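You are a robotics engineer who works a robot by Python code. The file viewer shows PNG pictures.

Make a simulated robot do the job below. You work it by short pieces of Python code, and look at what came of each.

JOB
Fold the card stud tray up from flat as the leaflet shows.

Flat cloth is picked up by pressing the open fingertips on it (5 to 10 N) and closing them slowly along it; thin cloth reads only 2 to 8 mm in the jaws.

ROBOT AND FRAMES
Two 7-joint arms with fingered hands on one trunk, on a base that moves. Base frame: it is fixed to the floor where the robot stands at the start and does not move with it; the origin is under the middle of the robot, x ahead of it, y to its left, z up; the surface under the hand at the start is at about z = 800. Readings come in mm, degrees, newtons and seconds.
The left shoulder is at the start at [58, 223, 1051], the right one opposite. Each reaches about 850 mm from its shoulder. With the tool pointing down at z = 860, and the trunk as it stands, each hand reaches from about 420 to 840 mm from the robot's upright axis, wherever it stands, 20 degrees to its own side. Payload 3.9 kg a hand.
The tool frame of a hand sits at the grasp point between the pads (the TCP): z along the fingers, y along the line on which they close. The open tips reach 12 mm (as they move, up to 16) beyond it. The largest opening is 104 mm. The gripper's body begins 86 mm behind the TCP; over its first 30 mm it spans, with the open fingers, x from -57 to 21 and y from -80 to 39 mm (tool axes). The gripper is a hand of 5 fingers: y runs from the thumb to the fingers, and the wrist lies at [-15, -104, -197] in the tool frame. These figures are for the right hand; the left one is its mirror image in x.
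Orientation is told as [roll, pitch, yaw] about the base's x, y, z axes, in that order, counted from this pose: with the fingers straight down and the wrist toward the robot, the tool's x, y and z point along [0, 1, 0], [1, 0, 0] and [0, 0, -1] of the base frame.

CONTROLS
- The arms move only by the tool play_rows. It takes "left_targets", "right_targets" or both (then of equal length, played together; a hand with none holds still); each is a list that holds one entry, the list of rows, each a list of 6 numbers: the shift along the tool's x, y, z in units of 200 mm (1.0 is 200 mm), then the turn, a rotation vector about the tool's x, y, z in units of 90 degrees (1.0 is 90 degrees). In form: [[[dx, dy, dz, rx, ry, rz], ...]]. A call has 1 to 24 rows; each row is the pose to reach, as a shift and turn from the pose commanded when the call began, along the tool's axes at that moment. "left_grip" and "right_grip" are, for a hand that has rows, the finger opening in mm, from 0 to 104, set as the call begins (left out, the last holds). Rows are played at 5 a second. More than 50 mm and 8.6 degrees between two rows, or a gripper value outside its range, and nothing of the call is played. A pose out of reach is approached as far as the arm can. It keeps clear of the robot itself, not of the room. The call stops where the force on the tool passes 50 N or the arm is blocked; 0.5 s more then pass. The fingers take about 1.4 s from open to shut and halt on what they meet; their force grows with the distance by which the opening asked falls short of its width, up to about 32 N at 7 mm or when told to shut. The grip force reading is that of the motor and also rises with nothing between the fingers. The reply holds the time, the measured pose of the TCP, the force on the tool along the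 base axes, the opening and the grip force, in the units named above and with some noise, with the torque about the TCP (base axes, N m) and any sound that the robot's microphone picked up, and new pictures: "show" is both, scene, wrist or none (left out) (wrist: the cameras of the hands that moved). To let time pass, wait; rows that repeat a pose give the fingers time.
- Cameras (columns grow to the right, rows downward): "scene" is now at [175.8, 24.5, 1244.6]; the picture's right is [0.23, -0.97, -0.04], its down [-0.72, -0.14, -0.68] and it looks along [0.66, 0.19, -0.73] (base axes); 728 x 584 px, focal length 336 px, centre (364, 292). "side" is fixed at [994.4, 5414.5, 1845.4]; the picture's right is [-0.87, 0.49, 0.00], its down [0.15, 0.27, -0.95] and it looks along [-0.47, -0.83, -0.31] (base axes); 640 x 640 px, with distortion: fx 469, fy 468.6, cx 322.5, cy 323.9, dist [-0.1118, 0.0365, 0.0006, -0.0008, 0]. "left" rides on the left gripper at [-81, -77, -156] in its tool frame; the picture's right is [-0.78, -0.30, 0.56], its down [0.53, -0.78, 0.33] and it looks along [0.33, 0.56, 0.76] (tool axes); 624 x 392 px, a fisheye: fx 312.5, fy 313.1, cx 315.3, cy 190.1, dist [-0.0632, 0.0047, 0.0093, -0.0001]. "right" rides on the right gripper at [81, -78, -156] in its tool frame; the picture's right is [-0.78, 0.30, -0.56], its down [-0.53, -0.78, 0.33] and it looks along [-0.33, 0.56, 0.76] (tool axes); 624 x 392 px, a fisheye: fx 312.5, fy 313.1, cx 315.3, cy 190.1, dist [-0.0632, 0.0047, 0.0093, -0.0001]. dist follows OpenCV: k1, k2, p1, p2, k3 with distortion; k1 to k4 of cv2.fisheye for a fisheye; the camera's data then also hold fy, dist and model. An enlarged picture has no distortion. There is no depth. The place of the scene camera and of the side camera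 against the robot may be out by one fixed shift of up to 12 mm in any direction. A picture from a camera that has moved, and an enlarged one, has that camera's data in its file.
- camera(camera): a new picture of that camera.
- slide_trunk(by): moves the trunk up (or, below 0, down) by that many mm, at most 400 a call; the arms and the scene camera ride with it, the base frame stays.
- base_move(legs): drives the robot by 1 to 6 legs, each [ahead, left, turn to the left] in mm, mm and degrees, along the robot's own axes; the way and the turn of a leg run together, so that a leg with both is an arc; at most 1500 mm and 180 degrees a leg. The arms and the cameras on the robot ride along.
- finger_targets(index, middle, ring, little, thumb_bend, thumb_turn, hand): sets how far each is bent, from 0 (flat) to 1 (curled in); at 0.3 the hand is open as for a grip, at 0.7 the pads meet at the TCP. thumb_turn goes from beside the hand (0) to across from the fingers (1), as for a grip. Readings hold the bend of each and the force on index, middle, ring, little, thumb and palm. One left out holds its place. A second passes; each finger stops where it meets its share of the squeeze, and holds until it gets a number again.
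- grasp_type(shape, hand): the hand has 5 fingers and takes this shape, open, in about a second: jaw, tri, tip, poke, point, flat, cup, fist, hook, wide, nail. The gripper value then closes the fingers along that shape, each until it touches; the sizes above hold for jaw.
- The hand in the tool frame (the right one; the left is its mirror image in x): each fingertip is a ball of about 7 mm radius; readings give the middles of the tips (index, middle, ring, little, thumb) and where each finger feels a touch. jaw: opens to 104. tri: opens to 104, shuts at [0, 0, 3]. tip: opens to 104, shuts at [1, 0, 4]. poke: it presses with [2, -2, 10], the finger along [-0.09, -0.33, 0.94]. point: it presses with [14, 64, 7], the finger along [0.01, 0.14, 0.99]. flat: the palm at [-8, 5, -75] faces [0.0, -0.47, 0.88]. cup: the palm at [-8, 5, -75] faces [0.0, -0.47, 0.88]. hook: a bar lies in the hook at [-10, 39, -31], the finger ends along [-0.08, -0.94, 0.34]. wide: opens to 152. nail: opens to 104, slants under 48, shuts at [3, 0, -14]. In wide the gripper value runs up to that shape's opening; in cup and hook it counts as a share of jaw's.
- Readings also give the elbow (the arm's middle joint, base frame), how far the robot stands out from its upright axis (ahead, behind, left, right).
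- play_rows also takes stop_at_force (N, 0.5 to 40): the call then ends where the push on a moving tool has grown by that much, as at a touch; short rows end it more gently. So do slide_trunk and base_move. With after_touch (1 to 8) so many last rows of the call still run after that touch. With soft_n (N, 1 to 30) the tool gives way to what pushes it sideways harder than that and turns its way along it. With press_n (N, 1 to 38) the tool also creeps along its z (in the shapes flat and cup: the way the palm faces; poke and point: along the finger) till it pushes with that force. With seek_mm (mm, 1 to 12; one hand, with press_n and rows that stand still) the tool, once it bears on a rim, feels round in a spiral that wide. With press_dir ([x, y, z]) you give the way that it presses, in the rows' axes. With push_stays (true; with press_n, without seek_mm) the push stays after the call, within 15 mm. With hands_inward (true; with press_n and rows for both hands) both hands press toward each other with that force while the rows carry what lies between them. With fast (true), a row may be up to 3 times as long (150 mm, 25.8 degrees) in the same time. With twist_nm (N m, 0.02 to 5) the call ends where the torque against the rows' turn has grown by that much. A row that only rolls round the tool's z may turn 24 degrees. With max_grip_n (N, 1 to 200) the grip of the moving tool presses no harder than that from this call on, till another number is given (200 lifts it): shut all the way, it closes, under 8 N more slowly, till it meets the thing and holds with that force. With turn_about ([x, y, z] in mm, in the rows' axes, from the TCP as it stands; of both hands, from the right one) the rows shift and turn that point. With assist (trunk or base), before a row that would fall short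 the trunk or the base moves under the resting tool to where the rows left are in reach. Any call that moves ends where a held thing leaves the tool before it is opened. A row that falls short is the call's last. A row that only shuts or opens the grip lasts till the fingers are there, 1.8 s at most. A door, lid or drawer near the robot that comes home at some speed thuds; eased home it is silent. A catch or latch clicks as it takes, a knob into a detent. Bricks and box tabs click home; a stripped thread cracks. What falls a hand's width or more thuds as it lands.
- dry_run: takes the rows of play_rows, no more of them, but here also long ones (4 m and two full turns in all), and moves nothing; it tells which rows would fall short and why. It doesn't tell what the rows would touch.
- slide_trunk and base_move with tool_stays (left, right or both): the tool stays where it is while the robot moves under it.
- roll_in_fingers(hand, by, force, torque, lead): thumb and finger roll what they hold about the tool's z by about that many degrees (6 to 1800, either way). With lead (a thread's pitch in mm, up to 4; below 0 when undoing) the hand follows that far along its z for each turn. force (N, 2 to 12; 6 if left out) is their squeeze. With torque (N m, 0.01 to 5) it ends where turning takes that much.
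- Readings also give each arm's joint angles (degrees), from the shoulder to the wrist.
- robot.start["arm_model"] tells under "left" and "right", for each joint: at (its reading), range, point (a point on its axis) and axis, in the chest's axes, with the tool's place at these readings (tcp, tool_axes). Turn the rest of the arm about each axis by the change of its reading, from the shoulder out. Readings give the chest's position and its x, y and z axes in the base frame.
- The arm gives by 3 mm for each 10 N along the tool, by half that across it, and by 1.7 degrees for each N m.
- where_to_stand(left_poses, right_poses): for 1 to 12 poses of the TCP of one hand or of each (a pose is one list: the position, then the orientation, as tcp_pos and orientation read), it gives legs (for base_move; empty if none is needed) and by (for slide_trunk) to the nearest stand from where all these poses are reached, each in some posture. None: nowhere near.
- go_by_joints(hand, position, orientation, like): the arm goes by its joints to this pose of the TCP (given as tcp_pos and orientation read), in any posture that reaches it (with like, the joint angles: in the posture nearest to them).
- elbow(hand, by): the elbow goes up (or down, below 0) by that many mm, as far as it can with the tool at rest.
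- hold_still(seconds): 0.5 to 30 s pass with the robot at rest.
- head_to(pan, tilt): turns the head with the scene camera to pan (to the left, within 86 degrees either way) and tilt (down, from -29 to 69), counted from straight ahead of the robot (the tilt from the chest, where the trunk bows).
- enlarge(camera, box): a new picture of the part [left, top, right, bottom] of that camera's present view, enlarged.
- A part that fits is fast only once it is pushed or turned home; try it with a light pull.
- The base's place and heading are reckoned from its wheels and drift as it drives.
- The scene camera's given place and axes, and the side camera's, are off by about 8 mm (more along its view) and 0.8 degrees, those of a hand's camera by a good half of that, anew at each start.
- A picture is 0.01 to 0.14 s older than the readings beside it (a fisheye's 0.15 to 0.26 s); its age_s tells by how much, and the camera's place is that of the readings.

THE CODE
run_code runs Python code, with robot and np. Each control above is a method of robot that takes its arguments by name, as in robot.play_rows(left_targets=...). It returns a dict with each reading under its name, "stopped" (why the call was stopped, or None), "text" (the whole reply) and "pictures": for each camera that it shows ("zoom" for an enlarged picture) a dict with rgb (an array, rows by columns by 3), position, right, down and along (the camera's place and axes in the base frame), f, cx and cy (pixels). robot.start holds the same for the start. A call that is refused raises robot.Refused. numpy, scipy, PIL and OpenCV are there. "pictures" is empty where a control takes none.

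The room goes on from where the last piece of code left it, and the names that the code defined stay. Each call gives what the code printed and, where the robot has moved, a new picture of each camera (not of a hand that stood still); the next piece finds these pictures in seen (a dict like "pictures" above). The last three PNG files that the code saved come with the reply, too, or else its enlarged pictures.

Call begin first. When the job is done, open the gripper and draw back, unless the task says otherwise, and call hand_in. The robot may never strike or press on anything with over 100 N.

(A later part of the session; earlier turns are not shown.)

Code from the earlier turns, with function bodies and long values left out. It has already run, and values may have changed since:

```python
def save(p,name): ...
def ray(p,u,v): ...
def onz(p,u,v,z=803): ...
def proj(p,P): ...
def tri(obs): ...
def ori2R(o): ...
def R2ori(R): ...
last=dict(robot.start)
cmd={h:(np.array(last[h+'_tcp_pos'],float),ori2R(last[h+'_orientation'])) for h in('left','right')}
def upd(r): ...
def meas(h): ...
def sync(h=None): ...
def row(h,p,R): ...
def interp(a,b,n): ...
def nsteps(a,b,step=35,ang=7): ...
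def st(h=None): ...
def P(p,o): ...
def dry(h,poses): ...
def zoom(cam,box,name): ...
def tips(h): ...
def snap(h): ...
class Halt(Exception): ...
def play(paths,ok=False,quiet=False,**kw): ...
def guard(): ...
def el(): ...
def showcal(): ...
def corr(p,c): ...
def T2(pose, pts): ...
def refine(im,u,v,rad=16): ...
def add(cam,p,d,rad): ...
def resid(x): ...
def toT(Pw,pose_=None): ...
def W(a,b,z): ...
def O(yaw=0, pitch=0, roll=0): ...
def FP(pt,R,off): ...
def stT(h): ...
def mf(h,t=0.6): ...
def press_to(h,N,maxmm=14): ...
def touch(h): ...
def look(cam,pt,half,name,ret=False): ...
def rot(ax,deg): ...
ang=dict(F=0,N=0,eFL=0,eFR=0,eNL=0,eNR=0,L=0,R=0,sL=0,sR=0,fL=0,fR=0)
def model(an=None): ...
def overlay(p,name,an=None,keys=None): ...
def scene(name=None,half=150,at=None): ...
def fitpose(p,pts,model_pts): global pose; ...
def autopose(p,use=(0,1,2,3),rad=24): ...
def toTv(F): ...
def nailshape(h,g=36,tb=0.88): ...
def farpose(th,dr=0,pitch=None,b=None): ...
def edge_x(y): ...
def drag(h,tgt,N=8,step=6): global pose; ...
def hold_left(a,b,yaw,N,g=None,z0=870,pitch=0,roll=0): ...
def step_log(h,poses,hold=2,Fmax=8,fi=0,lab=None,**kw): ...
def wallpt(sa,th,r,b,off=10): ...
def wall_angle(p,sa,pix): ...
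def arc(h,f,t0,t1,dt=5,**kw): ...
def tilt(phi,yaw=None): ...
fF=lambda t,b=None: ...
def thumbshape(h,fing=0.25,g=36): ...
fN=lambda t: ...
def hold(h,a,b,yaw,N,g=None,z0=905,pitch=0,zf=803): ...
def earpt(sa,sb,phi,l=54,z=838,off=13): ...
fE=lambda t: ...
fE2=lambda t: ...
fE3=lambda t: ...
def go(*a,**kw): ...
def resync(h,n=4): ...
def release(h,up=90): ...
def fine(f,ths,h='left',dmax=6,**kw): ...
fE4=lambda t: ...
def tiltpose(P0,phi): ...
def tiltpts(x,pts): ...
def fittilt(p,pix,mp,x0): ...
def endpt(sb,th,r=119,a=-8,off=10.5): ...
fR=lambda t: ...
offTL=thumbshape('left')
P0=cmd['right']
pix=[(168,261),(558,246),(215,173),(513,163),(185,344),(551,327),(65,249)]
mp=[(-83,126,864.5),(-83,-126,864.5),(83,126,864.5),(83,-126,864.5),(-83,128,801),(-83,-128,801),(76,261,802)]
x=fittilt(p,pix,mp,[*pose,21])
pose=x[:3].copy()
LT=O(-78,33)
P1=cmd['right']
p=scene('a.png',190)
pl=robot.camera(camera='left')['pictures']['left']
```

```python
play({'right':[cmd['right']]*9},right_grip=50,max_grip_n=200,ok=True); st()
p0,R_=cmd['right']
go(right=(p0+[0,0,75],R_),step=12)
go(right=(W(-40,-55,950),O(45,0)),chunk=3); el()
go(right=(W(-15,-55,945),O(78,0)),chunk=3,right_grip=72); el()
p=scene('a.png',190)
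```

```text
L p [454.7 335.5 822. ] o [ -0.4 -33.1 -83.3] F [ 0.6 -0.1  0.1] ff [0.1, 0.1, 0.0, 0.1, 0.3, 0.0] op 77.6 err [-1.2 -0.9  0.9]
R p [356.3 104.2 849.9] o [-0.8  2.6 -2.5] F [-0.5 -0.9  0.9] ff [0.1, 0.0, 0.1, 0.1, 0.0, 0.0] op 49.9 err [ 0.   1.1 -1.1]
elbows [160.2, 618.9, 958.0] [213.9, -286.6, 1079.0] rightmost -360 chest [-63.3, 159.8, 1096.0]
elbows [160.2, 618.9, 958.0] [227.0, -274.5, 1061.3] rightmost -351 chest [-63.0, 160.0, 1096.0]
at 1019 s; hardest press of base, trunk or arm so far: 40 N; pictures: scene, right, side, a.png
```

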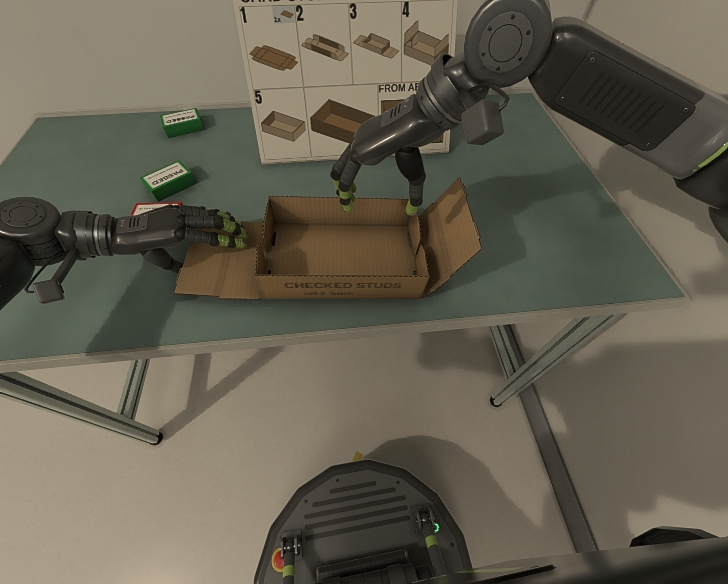

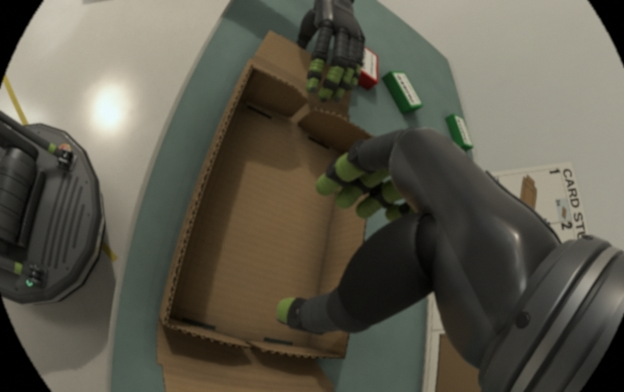

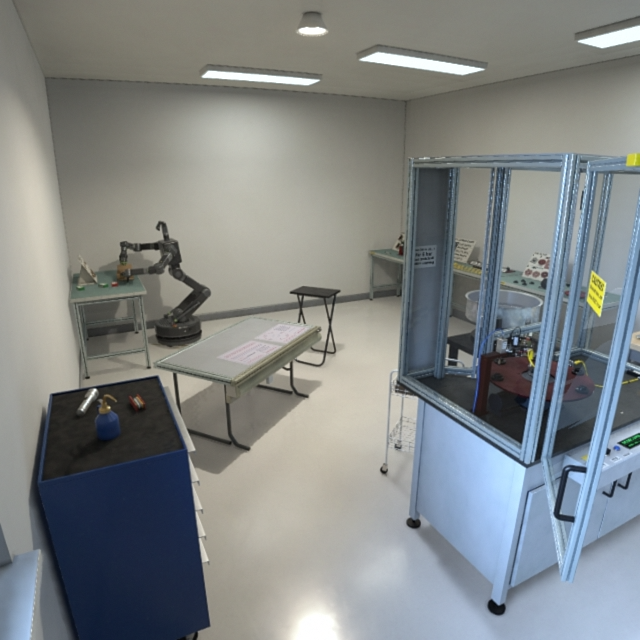

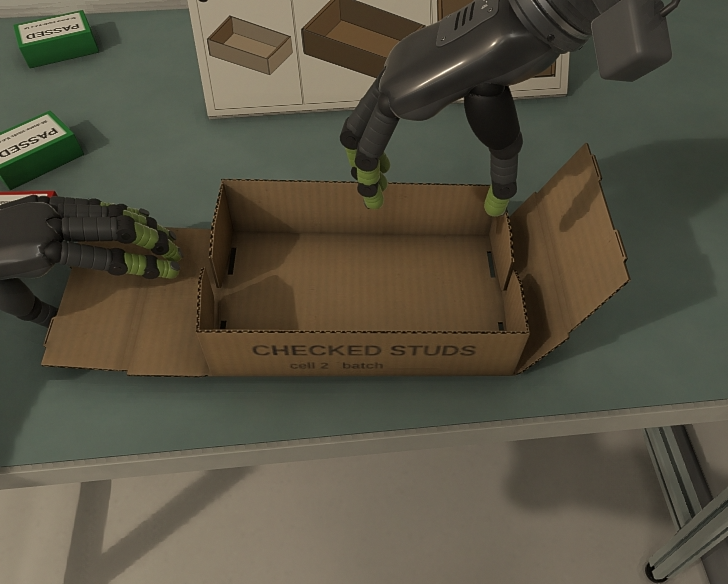

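```python
fitpose(p,[(526,332),(514,373),(491,264)],np.array([(-83,-126,864.5),(-83,-128,801),(42.7,-122.3,802.5)]))
fitpose(p,[(526,332),(197,331),(222,180),(491,264)],np.array([(-83,-126,864.5),(-83,126,870),(83,126,870),(42.7,-122.3,802.5)]))
hold('right',-15,-55,78,25,g=72,z0=905,zf=815)
p=scene('a.png',190); overlay(p,'b.png'); print(toT(tips('left')))
```

```text
pose [438.6 121.3  -6.3] res [ 1.   0.5 -1.8 -0.4  0.8 -0. ]
pose [441.6 119.7  -7.7] res [ 1.2  1.3  0.4  2.  -2.3 -1.   0.7 -2.4]
hold [-14.  -54.3 814.2] [-3.6, -4.2, 24.8] [0.5, 11.4, 0.0, 0.0, 13.5, 0.0]
elbows [163.2, 620.0, 955.2] [211.1, -275.7, 1008.0] rightmost -349 chest [-65.9, 159.3, 1096.6]
[[-11.4 160.9 859.7]
 [  8.4 160.9 858.5]
 [ 23.3 169.3 862.3]
 [ 35.9 187.6 875.8]
 [-25.4 243.5 822. ]]
at 1030 s; hardest press of base, trunk or arm so far: 40 N; pictures: scene, right, side, a.png, b.png
```

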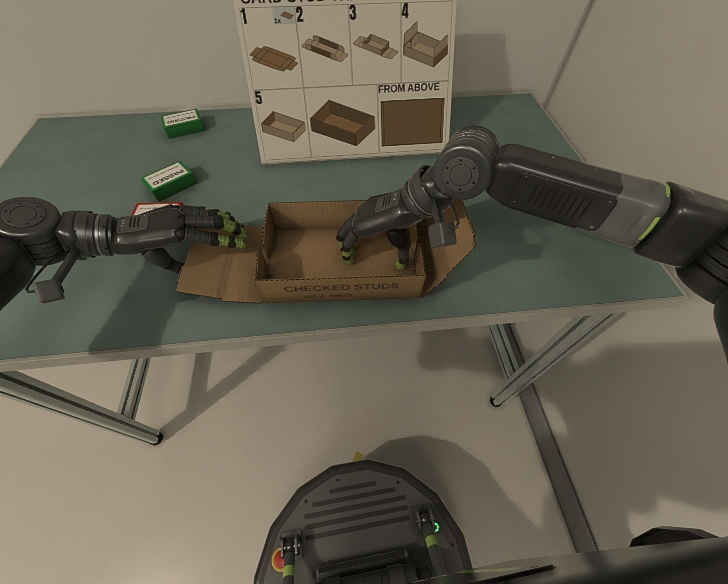

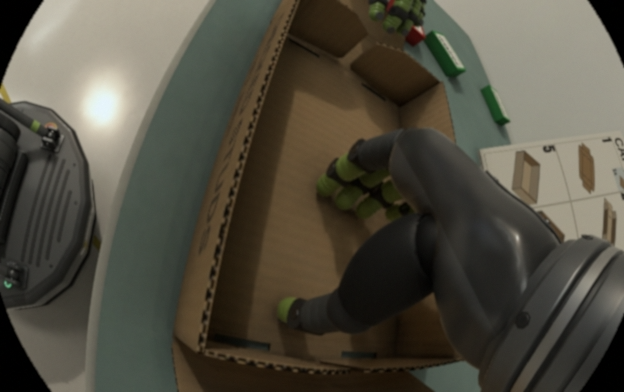

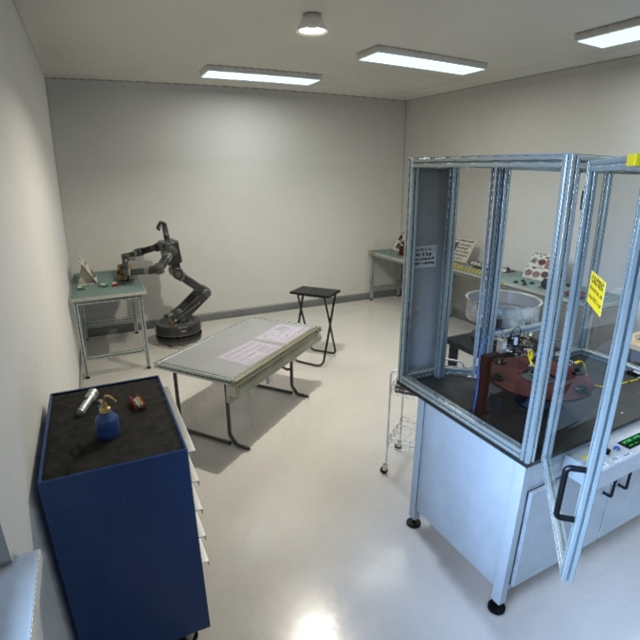

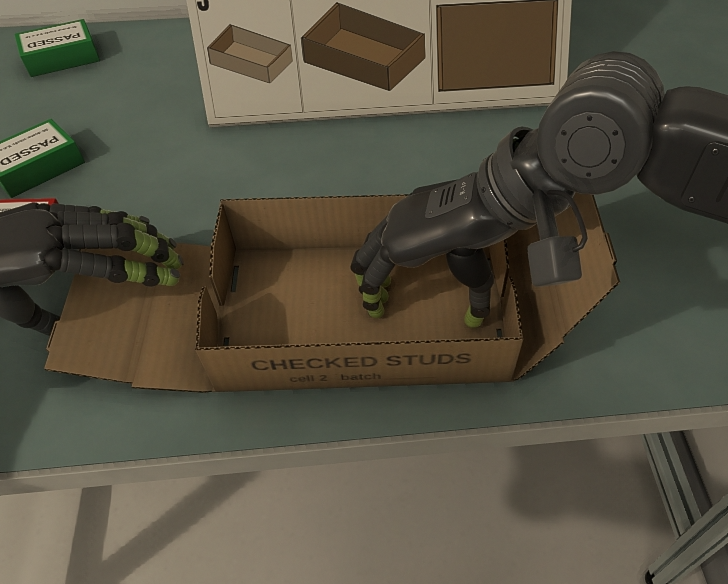

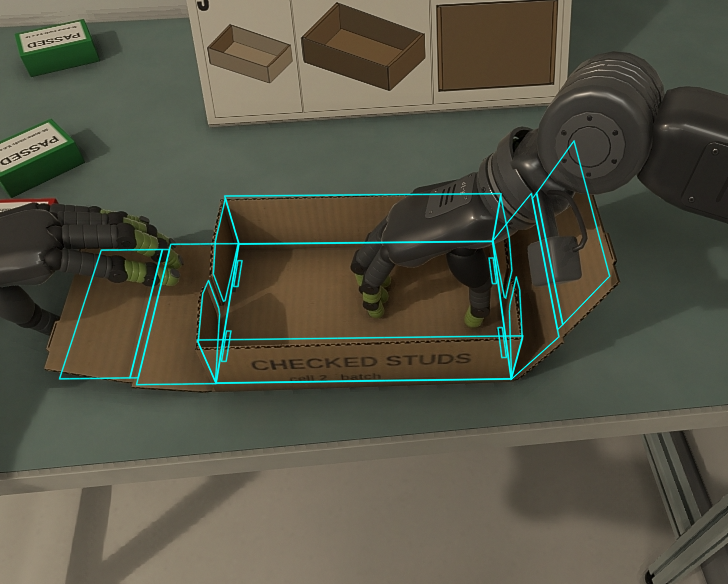

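```python
fitpose(p,[(521,339),(197,349),(221,200),(234,277),(213,390),(515,380)],np.array([(-83,-126,864.5),(-83,126,864.5),(83,126,864.5),(42.7,122.3,802.5),(-83,128,801),(-83,-128,801)]))
ang.update(L=13,sL=0,fL=0); overlay(p,'b.png'); print(toT(tips('left')))
LT=O(-78,33)
fL=lambda t:FP(endpt(1,t,r=np.interp(t,[50,75],[121,111]),a=np.interp(t,[14,40],[-15,-8])),LT,offTL)
print(toT(endpt(1,14,121)))
go(left=fL(15),step=4,stop_at_force=3)
fine(fL,[20,30,40,50],h='left',fi=4,Fmax=6)
p=scene('a.png',190)
```

```text
pose [438.2 121.3  -6.4] res [ 0.9 -2.3  1.1  0.8  2.1  0.6 -1.2 -0.4 -1.6 -0.1 -1.3  1.4]
[[ -4.2 159.9 859.7]
 [ 15.6 159.4 858.5]
 [ 30.7 167.5 862.3]
 [ 43.7 185.5 875.8]
 [-16.3 242.8 822. ]]
[ -8.  247.9 821.1]
20 tip [-14.1 243.3 834.4] F [-0.6  0.8 -2.3] ff [0.0, 0.1, 0.0, 0.1, 1.1, 0.0] t [[-1.8, -20.5, -17.6]] | other [-1.8 -1.6 25.2]
30 tip [-11.5 238.  851.4] F [-0.7  0.5 -0.9] ff [0.0, 0.0, 0.0, 0.1, 1.0, 0.1] t [[-3.5, -19.4, -16.9]] | other [-1.4 -2.8 25.2]
40 tip [ -8.1 226.5 869.8] F [-0.4  0.7 -0.9] ff [0.1, 0.1, 0.0, 0.0, 1.0, 0.1] t [[-3.3, -19.3, -16.2]] | other [-1.5 -2.4 24.7]
50 tip [ -8.4 214.6 887.6] F [ 0.1  0.6 -1. ] ff [0.0, 0.0, 0.0, 0.0, 1.0, 0.1] t [[-2.7, -20.2, -15.2]] | other [-0.9 -2.  24.6]
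at 1037 s; hardest press of base, trunk or arm so far: 40 N; pictures: scene, left, side, b.png, a.png
```

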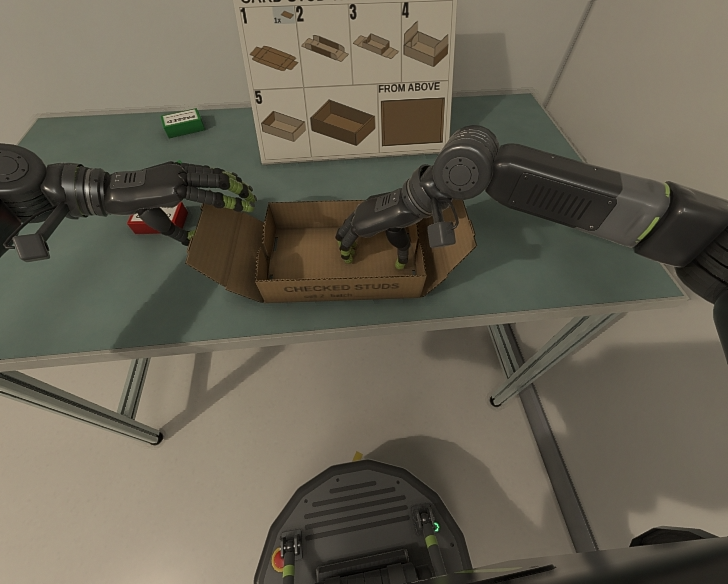

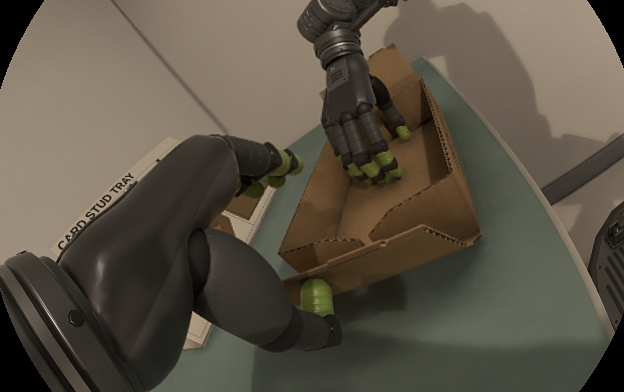

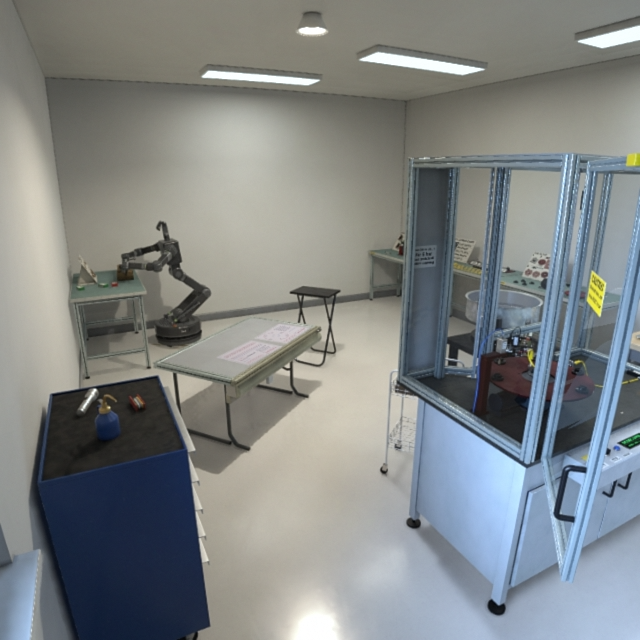

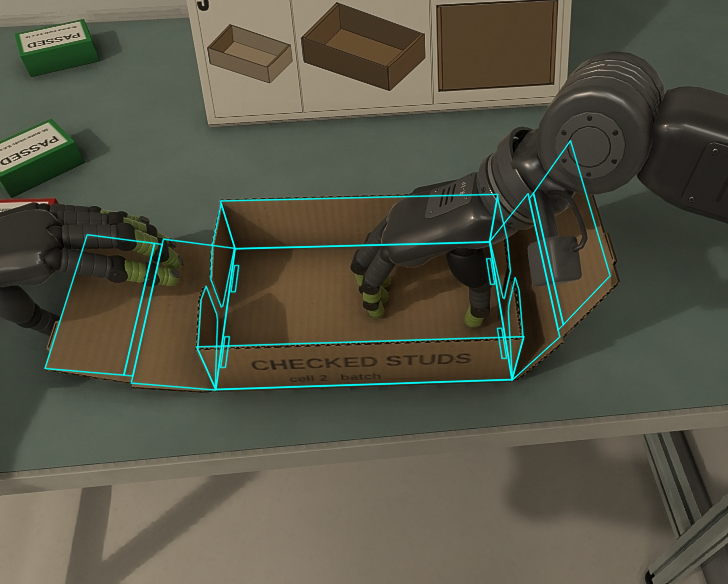

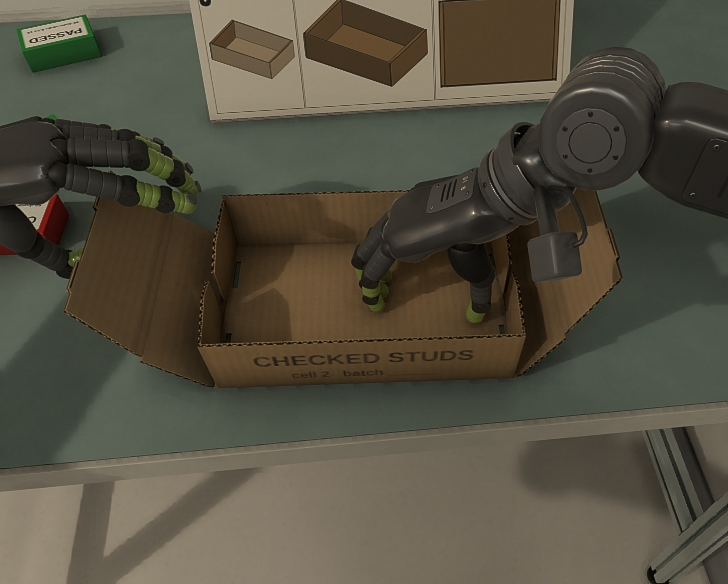

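```python
fine(fL,[58,66,74,82,88,93,97,101],h='left',fi=4,Fmax=6)
p=scene('a.png',170)
```

```text
58 tip [ -7.7 198.7 896.1] F [-1.2  1.  -0.4] ff [0.0, 0.0, 0.0, 0.0, 1.0, 0.0] t [[-4.3, -20.4, -12.0]] | other [-1.7 -0.9 25. ]
66 tip [ -7.  184.1 900.9] F [0.4 1.6 0.4] ff [0.0, 0.0, 0.0, 0.1, 1.5, 0.1] t [[-6.5, -22.4, -6.7]] | other [-0.8 -1.3 24.4]
74 tip [ -8.1 169.3 905.1] F [0.  1.5 0. ] ff [0.1, 0.0, 0.0, 0.0, 1.3, 0.0] t [[-6.0, -22.2, -6.5]] | other [-0.8 -1.1 23.9]
82 tip [ -8.1 153.3 909.6] F [ 0.1  0.8 -0.5] ff [0.1, 0.1, 0.0, 0.0, 1.1, 0.0] t [[-5.7, -22.4, -6.4]] | other [-0.4 -0.8 25. ]
88 tip [ -6.4 142.5 912.6] F [ 0.4  0.8 -0.4] ff [0.0, 0.1, 0.0, 0.0, 1.0, 0.0] t [[-8.0, -21.4, -6.7]] | other [-0.3 -1.5 24.5]
93 tip [ -8.2 131.7 914.1] F [0.3 1.  0.9] ff [0.0, 0.0, 0.0, 0.1, 1.0, 0.0] t [[-6.2, -21.1, -7.1]] | other [-1.2 -1.  23.8]
97 tip [ -6.3 123.8 915.6] F [0.5 3.5 0.6] ff [0.0, 0.0, 0.0, 0.0, 1.9, 0.0] t [[-5.6, -22.5, -7.1]] | other [-1.2  0.5 24.8]
101 tip [ -6.9 117.4 914.5] F [0.3 2.5 0. ] ff [0.0, 0.1, 0.0, 0.0, 2.3, 0.0] t [[-6.0, -22.1, -7.3]] | other [-0.9 -0.6 24.7]
at 1045 s; hardest press of base, trunk or arm so far: 40 N; pictures: scene, left, side, a.png
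```

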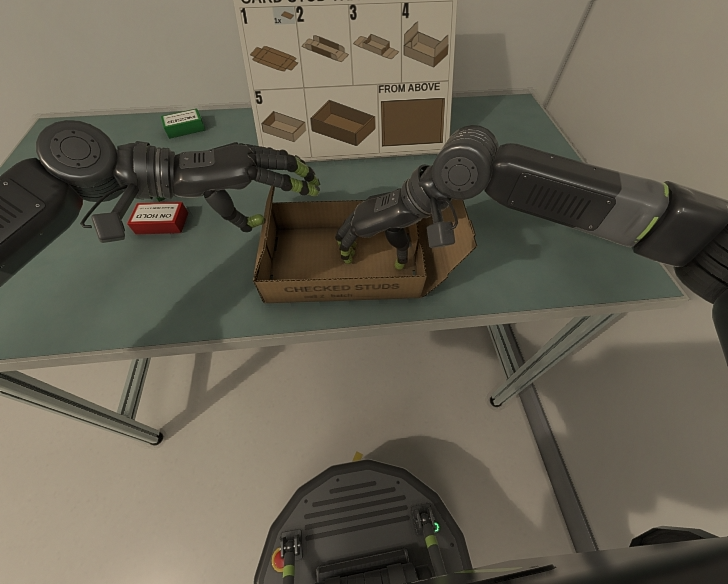

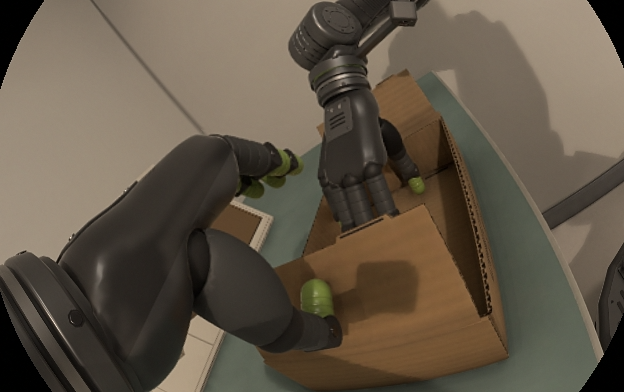

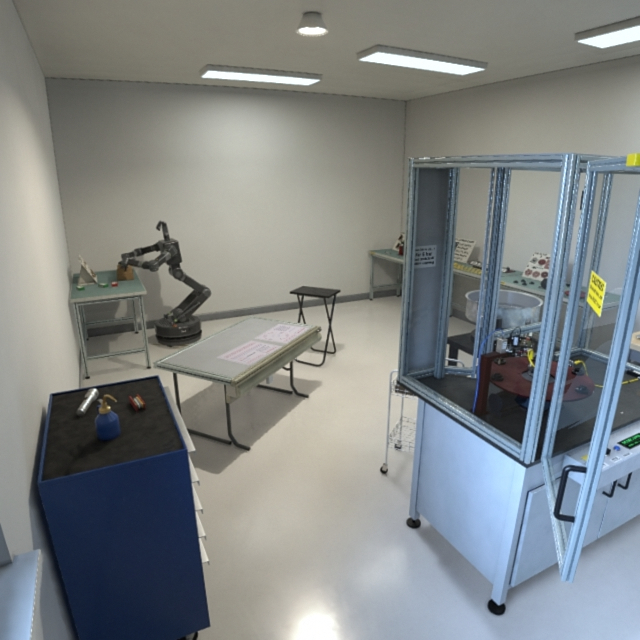

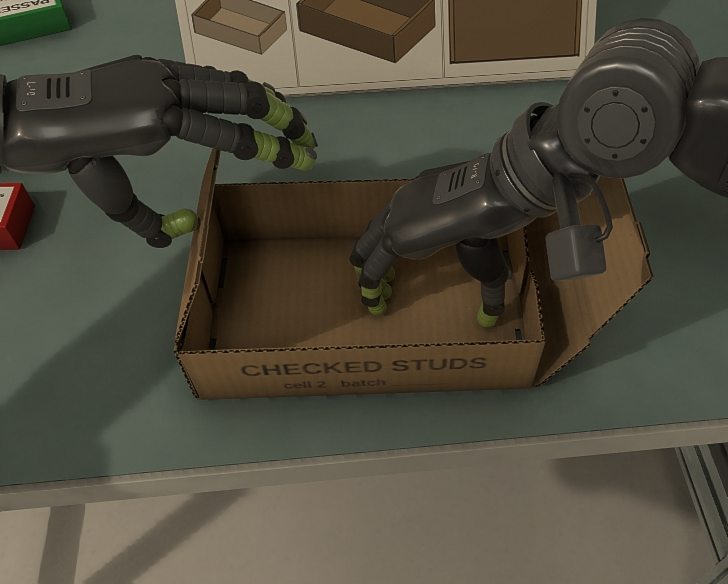

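```python
arc('left',fL,101,55,5)
p0,R_=cmd['left']
go(left=(p0+toTv_inv if False else p0+(W(0,60,0)-W(0,0,0))+[0,0,45],R_),step=15)
go(left=(cmd['left'][0]+(W(0,45,0)-W(0,0,0)),R_),step=15)
upd(robot.grasp_type(shape='jaw',hand='left')); play({'left':[cmd['left']]*8},left_grip=47)
print(last['left_fingertips'],toT(tips('left'))); el()
H1=np.array([128.,868.])
def flappt(phi,r=38,off=8.5,th=90):
    # (|b|,z) of a fingertip ball on the flap's outer face; phi = fold of flap against the wall, th = wall angle
    d=np.radians(th-90); u=lambda x:np.array([-np.sin(x),np.cos(x)]); n=lambda x:np.array([np.cos(x),np.sin(x)])
    f=np.radians(phi)
    return np.array([128.,802.])+66*u(d)+7*u(d+f/2)+r*u(d+f)+off*n(d+f)
for ph in (0,45,90,135,180): print(ph,flappt(ph))
print(flappt(0,th=65))
p=scene('a.png',190)
```

```text
[[-6.2, 31.1, 4.3], [11.5, 29.7, 3.7], [28.4, 32.0, 1.2], [43.0, 32.6, -11.5], [-0.2, -30.6, 2.4]] [[ -0.2 250.9 953.2]
 [ 16.8 256.1 952.9]
 [ 33.4 259.1 956.1]
 [ 46.4 268.4 967. ]
 [ -5.5 303.6 920.9]]
elbows [169.2, 634.9, 1008.1] [212.6, -273.0, 1008.0] rightmost -348 chest [-65.4, 161.5, 1096.5]
0 [136.5 913. ]
45 [104.5 907.3]
90 [ 85.1 881.4]
135 [ 88.7 849.8]
180 [112.5 830. ]
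[182.6 899. ]
at 1054 s; hardest press of base, trunk or arm so far: 40 N; pictures: scene, left, side, a.png
```

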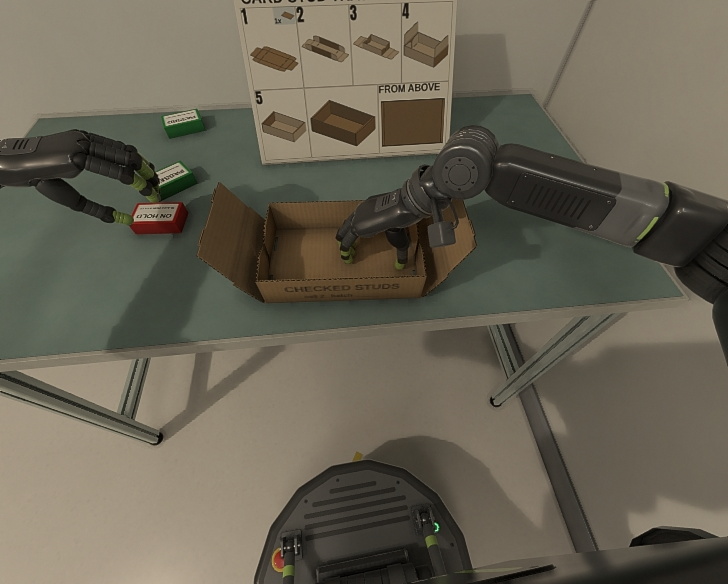

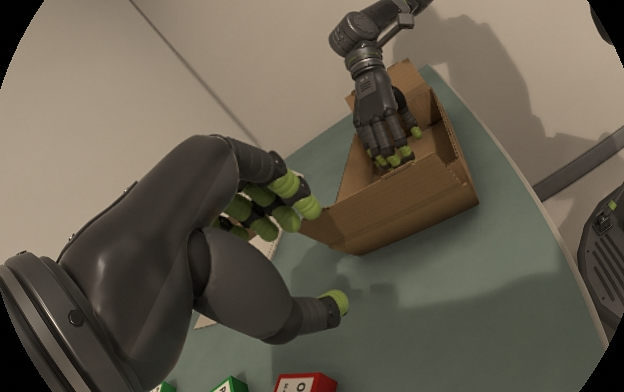

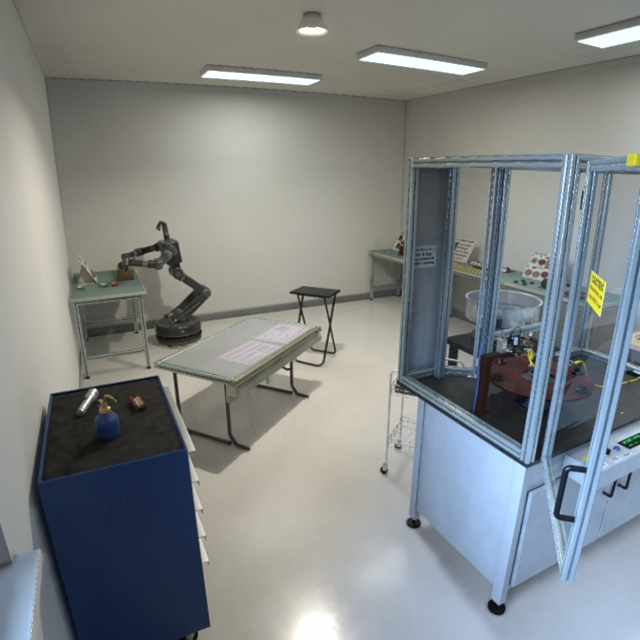

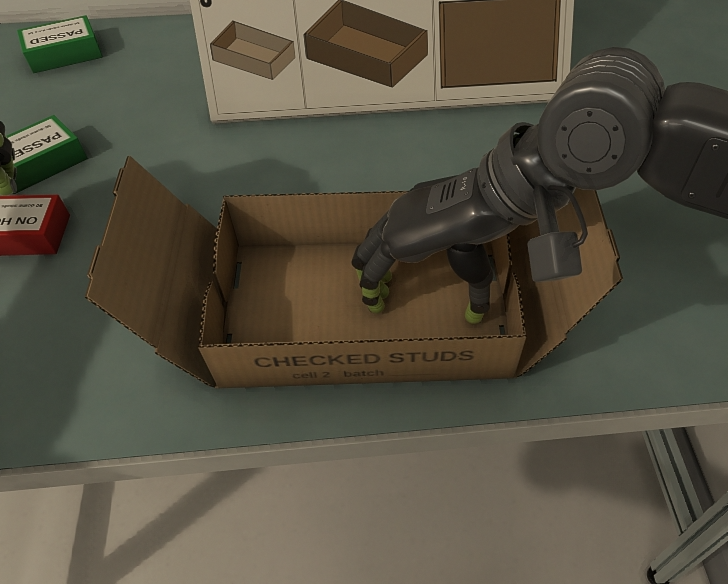

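```python
def hp(sb,F,pitch,hd,a=-3,yaw=90):
    R=O(-sb*yaw,pitch); return FP(W(a,sb*F[0],F[1]),R,[0,hd,4])
def ph1(sb,s,**k):
    # s<0: wall angle 90+s, flap straight ; s>=0 flap folded by s
    F=flappt(max(s,0),r=38,th=90+min(s,0))
    return hp(sb,F,np.interp(s,[-30,20,90],[38,38,32]),30.8,**k)
def ph2(sb,phi,tb=138,dr=0,**k):
    r=np.interp(phi,[90,130,180],[38,41,44])+dr
    F=flappt(phi,r=r); T=np.array([tb,np.interp(phi,[90,120,150,180],[849,843,834,826])-dr*np.interp(phi,[90,180],[0,1])])
    d=F-T; dist=np.hypot(*d); pitch=np.degrees(np.arctan2(d[1],-d[0]))
    return hp(sb,F,pitch,dist/2,**k),dist-14.7,pitch
for ph in (90,100,110,120,130,140,150,160,168,174,180):
    q,g,pi=ph2(1,ph); print(ph,toT(q[0]),round(g,1),round(pi,1))
print(toT(ph1(1,90)[0]))
dry('left',[ph1(1,s) for s in (-38,-25,-10,0,30,60,90)]+[ph2(1,ph)[0] for ph in (110,130,150,170,180)])
```

```text
90 [ -3.  113.6 868.6] 47.4 31.5
100 [ -3.  112.3 864.2] 46.6 26.3
110 [ -3.  111.6 859.5] 45.1 21.1
120 [ -3.  111.5 854.7] 42.7 15.9
130 [ -3.  112.2 849.5] 39.7 11.8
140 [ -3.  113.6 844.5] 35.6 8.0
150 [ -3.  115.7 839.7] 30.7 4.4
160 [ -3.  118.3 835.6] 24.8 0.8
168 [ -3.  120.7 832.7] 19.6 -1.7
174 [ -3.  122.8 830.7] 15.4 -3.3
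180 [ -3.  124.9 829. ] 10.9 -4.5
[ -3.  113.3 868.5]
every row is in reach
left fingertips at the last pose, as now bent (base frame): [[439.0, 215.0, 823.0], [456.0, 214.0, 823.0], [472.0, 210.0, 826.0], [487.0, 206.0, 839.0], [452.0, 276.0, 829.0]]
at 1054 s; hardest press of base, trunk or arm so far: 40 N; pictures: scene, side
```

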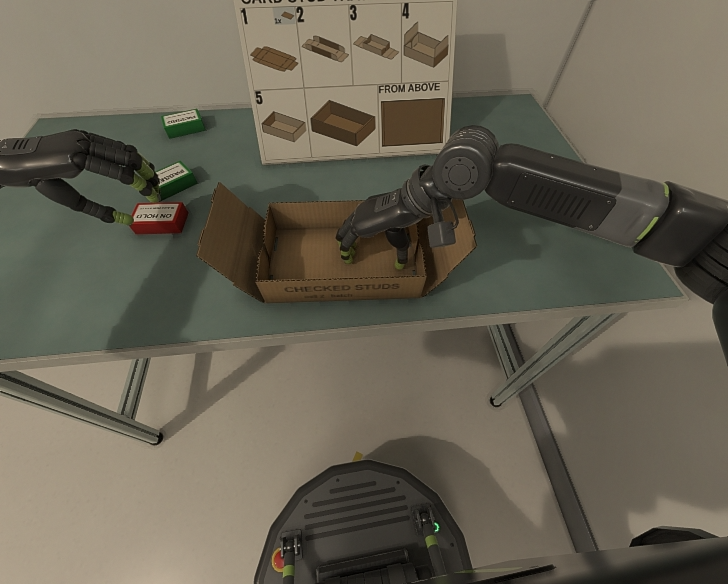

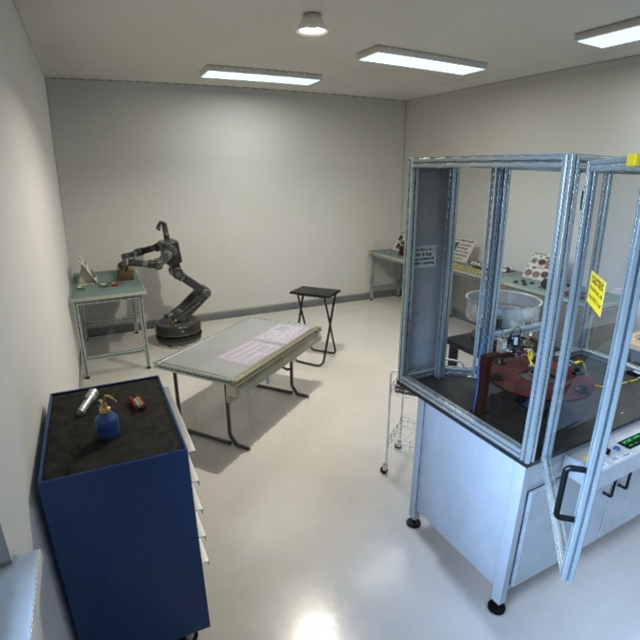

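```python
f1=lambda s:ph1(1,s)
q=f1(-40); go(left=(q[0]+(W(0,12,0)-W(0,0,0))+[0,0,20],q[1]),step=15); el()
go(left=q,step=5,stop_at_force=3); print(toT(tips('left')))
fine(f1,[-34,-28,-20,-12,-5,0,15,30,45],h='left',fi=0,Fmax=7,dmax=8)
p=scene('a.png',170)
```

```text
elbows [199.3, 593.8, 979.2] [212.1, -274.7, 1005.3] rightmost -348 chest [-65.1, 161.3, 1096.0]
[[ -9.  205.4 882.3]
 [  8.7 206.8 881.8]
 [ 25.1 207.5 884.5]
 [ 40.3 213.9 895.4]
 [ -3.  255.1 845.6]]
-34 tip [-10.3 195.  889.6] F [-0.   0.1 -0.4] ff [0.1, 0.0, 0.1, 0.0, 0.0, 0.0] t [] | other [-0.3  0.4 24.9]
-28 tip [ -9.1 185.5 896. ] F [ 0.7  0.2 -0.3] ff [0.0, 0.1, 0.0, 0.0, 0.1, 0.0] t [] | other [-0.2 -0.8 23. ]
-20 tip [ -8.4 171.5 903.5] F [-0.6  0.5  0. ] ff [0.1, 0.4, 0.0, 0.0, 0.1, 0.0] t [[10.7, 50.6, -4.4]] | other [-1.4 -1.1 24.4]
-12 tip [ -9.4 157.5 908.4] F [-0.6  0.2 -1.1] ff [0.1, 0.6, 0.1, 0.1, 0.0, 0.1] t [[11.4, 50.3, -2.7]] | other [-1.  -1.1 24.1]
-5 tip [-10.  144.9 912.4] F [-0.   0.4 -0.3] ff [0.1, 0.3, 0.0, 0.0, 0.0, 0.0] t [[11.2, 49.3, -2.3]] | other [-0.1 -0.  24.5]
0 tip [ -9.3 134.4 914.2] F [-0.4  0.5 -0.6] ff [0.1, 0.7, 0.0, 0.1, 0.0, 0.0] t [[11.2, 50.4, -2.6]] | other [-1.1 -0.4 23.9]
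15 tip [ -9.8 123.8 912.6] F [0.5 1.2 0.6] ff [1.8, 0.0, 0.0, 0.0, 0.0, 0.1] t [[-9.9, 32.1, 11.5]] | other [-0.3 -0.2 24.4]
30 tip [ -9.7 112.5 914.1] F [0.1 2.4 0.4] ff [2.5, 0.1, 0.1, 0.0, 0.0, 0.0] t [[-9.1, 31.8, 11.8]] | other [-1.1 -0.8 24.2]
45 tip [-11.2 104.8 908.2] F [0.4 2.5 1.3] ff [2.2, 0.0, 0.1, 0.1, 0.0, 0.0] t [[-10.3, 33.0, 12.1]] | other [-0.5 -0.7 24.6]
at 1067 s; hardest press of base, trunk or arm so far: 40 N; pictures: scene, left, side, a.png
```

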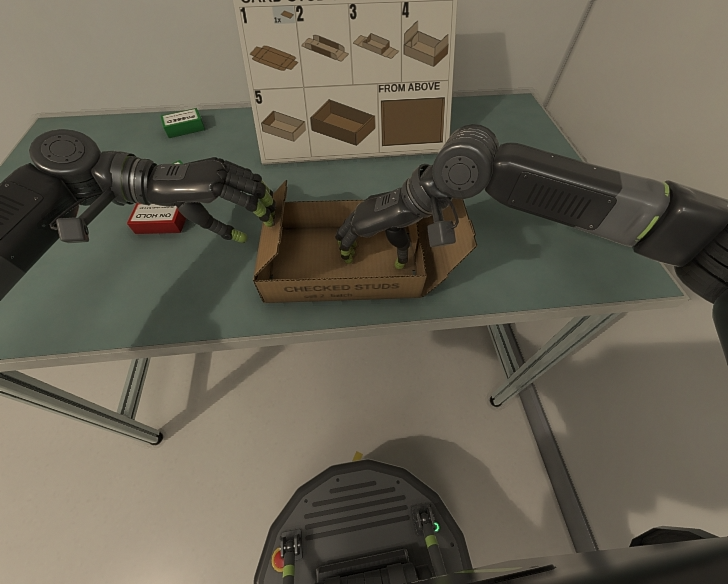

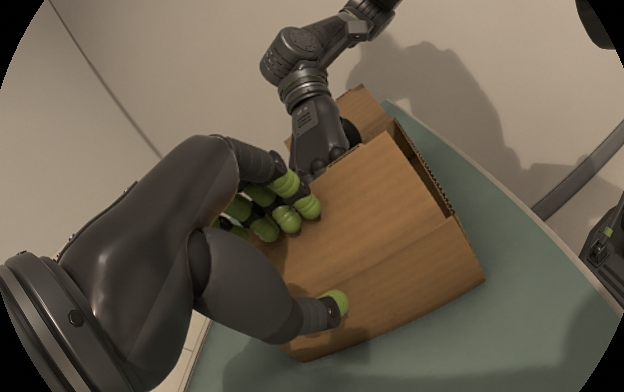

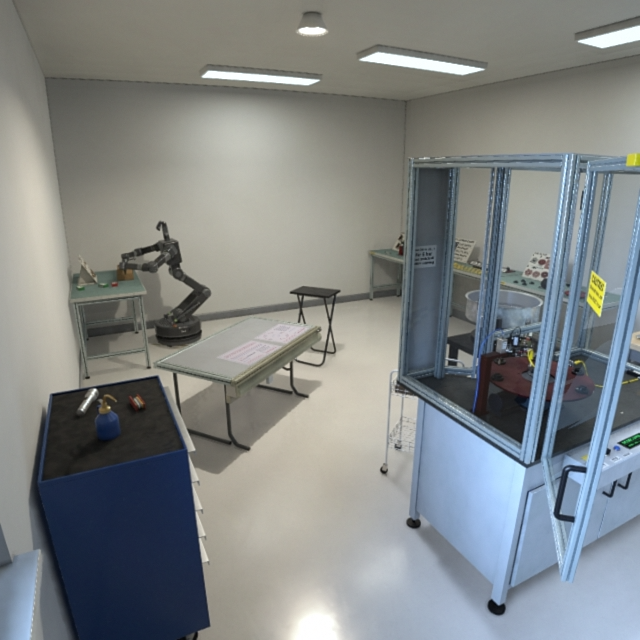

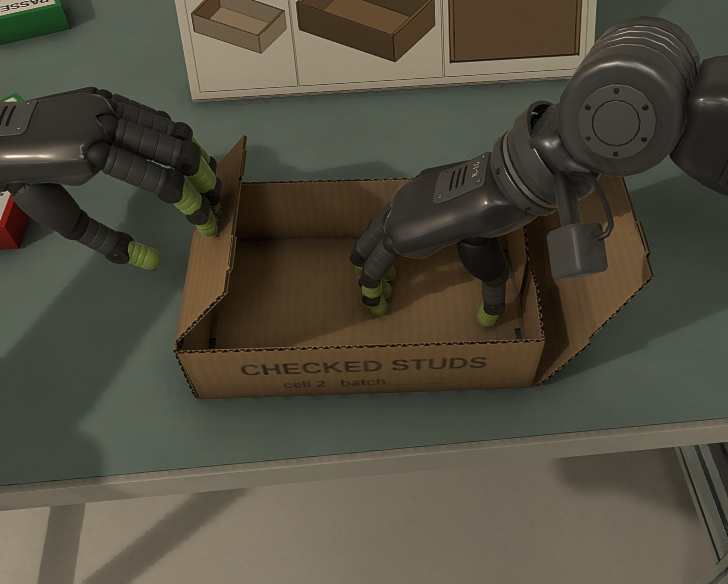

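```python
fine(f1,[45,55,65,73,80,85,90],h='left',fi=0,Fmax=8,dmax=11)
print(toT(tips('left')))
p=scene('a.png',130,at=W(0,70,840))
pr=robot.camera(camera='right')['pictures']['right']; save(pr,'c.png')
```

```text
45 tip [-11.3 104.8 908.4] F [0.4 1.8 1.2] ff [2.1, 0.0, 0.0, 0.0, 0.0, 0.0] t [[-9.9, 33.1, 13.0]] | other [-0.9 -0.8 24.5]
55 tip [ -9.7  98.1 901.9] F [0.3 1.6 2.5] ff [2.9, 0.1, 0.1, 0.0, 0.0, 0.0] t [[-9.3, 31.9, 12.4]] | other [-0.8 -0.4 24.3]
65 tip [-10.7  92.3 899.2] F [0.4 1.6 3.3] ff [0.0, 3.2, 0.0, 0.1, 0.1, 0.1] t [[9.0, 27.8, 11.5]] | other [ 0.3 -1.1 24. ]
73 tip [-10.3  90.7 894.5] F [-0.6  2.1  2.5] ff [0.0, 2.7, 0.0, 0.0, 0.0, 0.0] t [[9.3, 28.8, 12.6]] | other [-0.9 -1.8 23.5]
80 tip [-10.   88.6 888.8] F [1.1 1.3 3.7] ff [0.1, 2.8, 0.2, 0.0, 0.0, 0.0] t [[9.9, 30.7, 11.8]] | other [-0.3 -0.3 24.2]
85 tip [-11.5  86.5 886.5] F [0.7 0.2 2.3] ff [0.0, 2.6, 0.0, 0.0, 0.0, 0.1] t [[9.8, 28.8, 12.3]] | other [-0.7 -0.4 24.8]
90 tip [-10.5  83.4 884.3] F [-0.9  0.7  2.2] ff [0.1, 2.5, 0.1, 0.0, 0.3, 0.0] t [[12.2, 29.8, 11.8], [-0.2, -25.1, 6.6]] | other [-0.7  1.  23.2]
[[-10.5  83.4 884.3]
 [  6.2  82.3 884.2]
 [ 23.8  83.7 886.7]
 [ 39.   89.  898.2]
 [ -3.8 135.7 851.9]]
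at 1073 s; hardest press of base, trunk or arm so far: 40 N; pictures: scene, left, side, a.png, c.png
```

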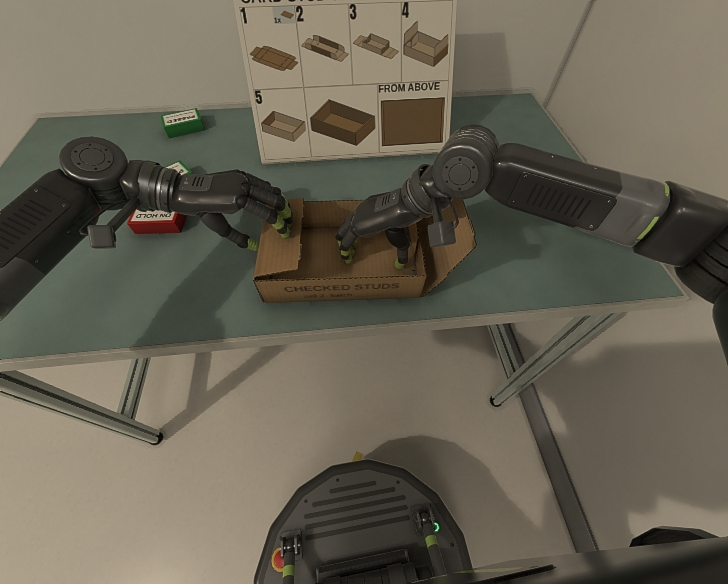

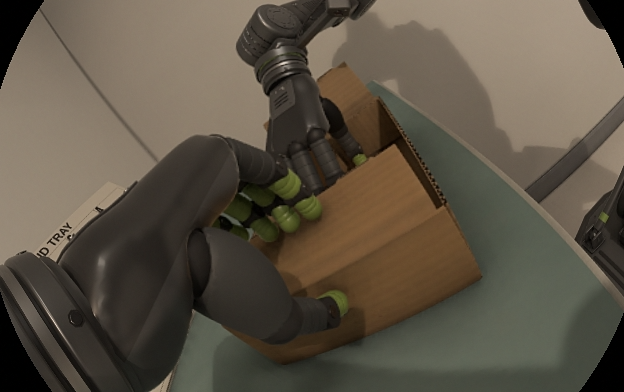

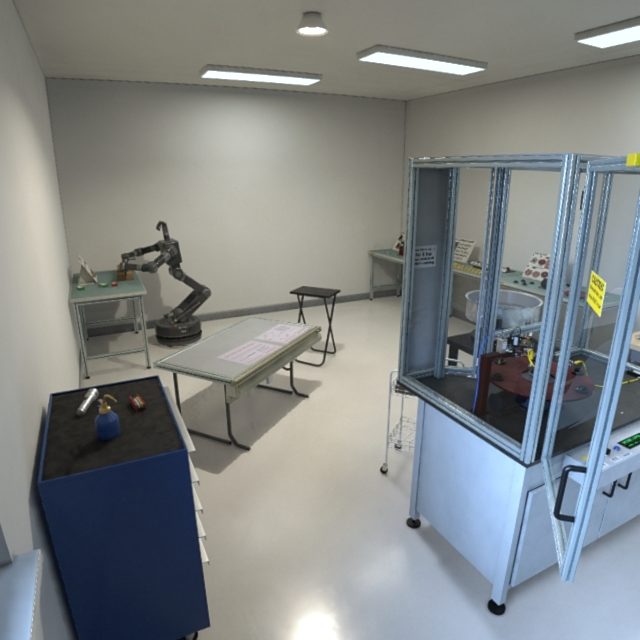

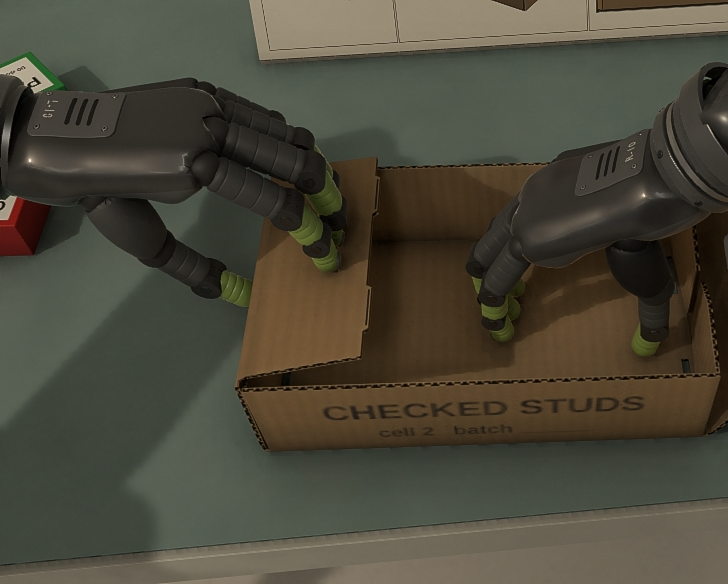

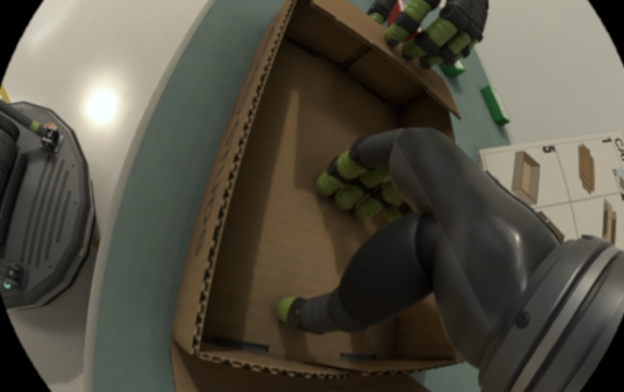

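```python
gcur={'left':47,'right':72}
def roll(h,sb,phis,Fmax=9,fmax=12,N=14,**k):
    for ph in phis:
        q,g,pi=ph2(sb,ph,**k); kw={}
        if abs(g-gcur[h])>=3.05: kw={h+'_grip':float(max(g,0)),'max_grip_n':N}; gcur[h]=g
        n=max(2,nsteps(cmd[h],q,6,3))
        r=play({h:interp(cmd[h],q,n)+[q]*2},ok=True,**kw)
        o='left' if h=='right' else 'right'
        F=toTv(r.get(h+'_mean force',r[h+'_contact_force'])); T=toT(tips(h))
        print(ph,'op',last[h+'_opening'],'idx',T[0],'th',T[4],'F',F,'ff',last[h+'_finger forces'],'| other',toTv(r.get(o+'_mean force',r[o+'_contact_force'])),r.get('sound') or '')
        if r['stopped'] and 'held thing' not in r['stopped']: raise Halt(r['stopped'])
        guard()
        if np.linalg.norm(F)>Fmax or max(last[h+'_finger forces'])>fmax: raise Halt('force')
roll('left',1,[95,100,105,110,120,130])
p=scene('a.png',130,at=W(0,70,840))
pr=robot.camera(camera='right')['pictures']['right']; save(pr,'c.png')
```

```text
95 op 46.2 idx [ -9.7  84.  878.8] th [ -2.8 137.9 849.3] F [-0.9 -0.4  2.6] ff [0.0, 2.5, 0.0, 0.1, 0.0, 0.0] | other [-0.6  0.4 23.6] 
100 op 46.3 idx [ -9.2  83.  875.8] th [ -2.3 138.1 848.6] F [ 0.5 -1.   2.5] ff [0.1, 2.4, 0.0, 0.0, 0.1, 0.0] | other [-0.4  0.2 24.5] 
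105 op 46.1 idx [-10.7  81.8 872.2] th [ -3.9 138.3 847.8] F [0.8 0.  2.1] ff [0.1, 2.2, 0.0, 0.0, 0.1, 0.0] | other [-1.   0.6 23.8] 
110 op 45.8 idx [ -8.8  81.1 867.2] th [ -2.1 138.7 845.4] F [-0.1  0.4  2. ] ff [0.0, 1.7, 0.1, 0.0, 0.0, 0.0] | other [-0.8 -0.1 26.4] 
120 op 43.7 idx [ -8.7  81.4 859.7] th [ -2.8 137.5 845.6] F [ 0.1 -0.4  2.1] ff [0.0, 2.1, 0.0, 0.0, 0.1, 0.1] | other [-0.9  0.4 26.1] 
130 op 44.1 idx [-10.4  82.8 853.1] th [ -4.5 139.7 842.8] F [-0.7 -0.5  1.8] ff [0.0, 1.6, 0.0, 0.0, 0.0, 0.1] | other [-0.1  1.8 24.9]
at 1080 s; hardest press of base, trunk or arm so far: 40 N; pictures: scene, left, side, a.png, c.png
```

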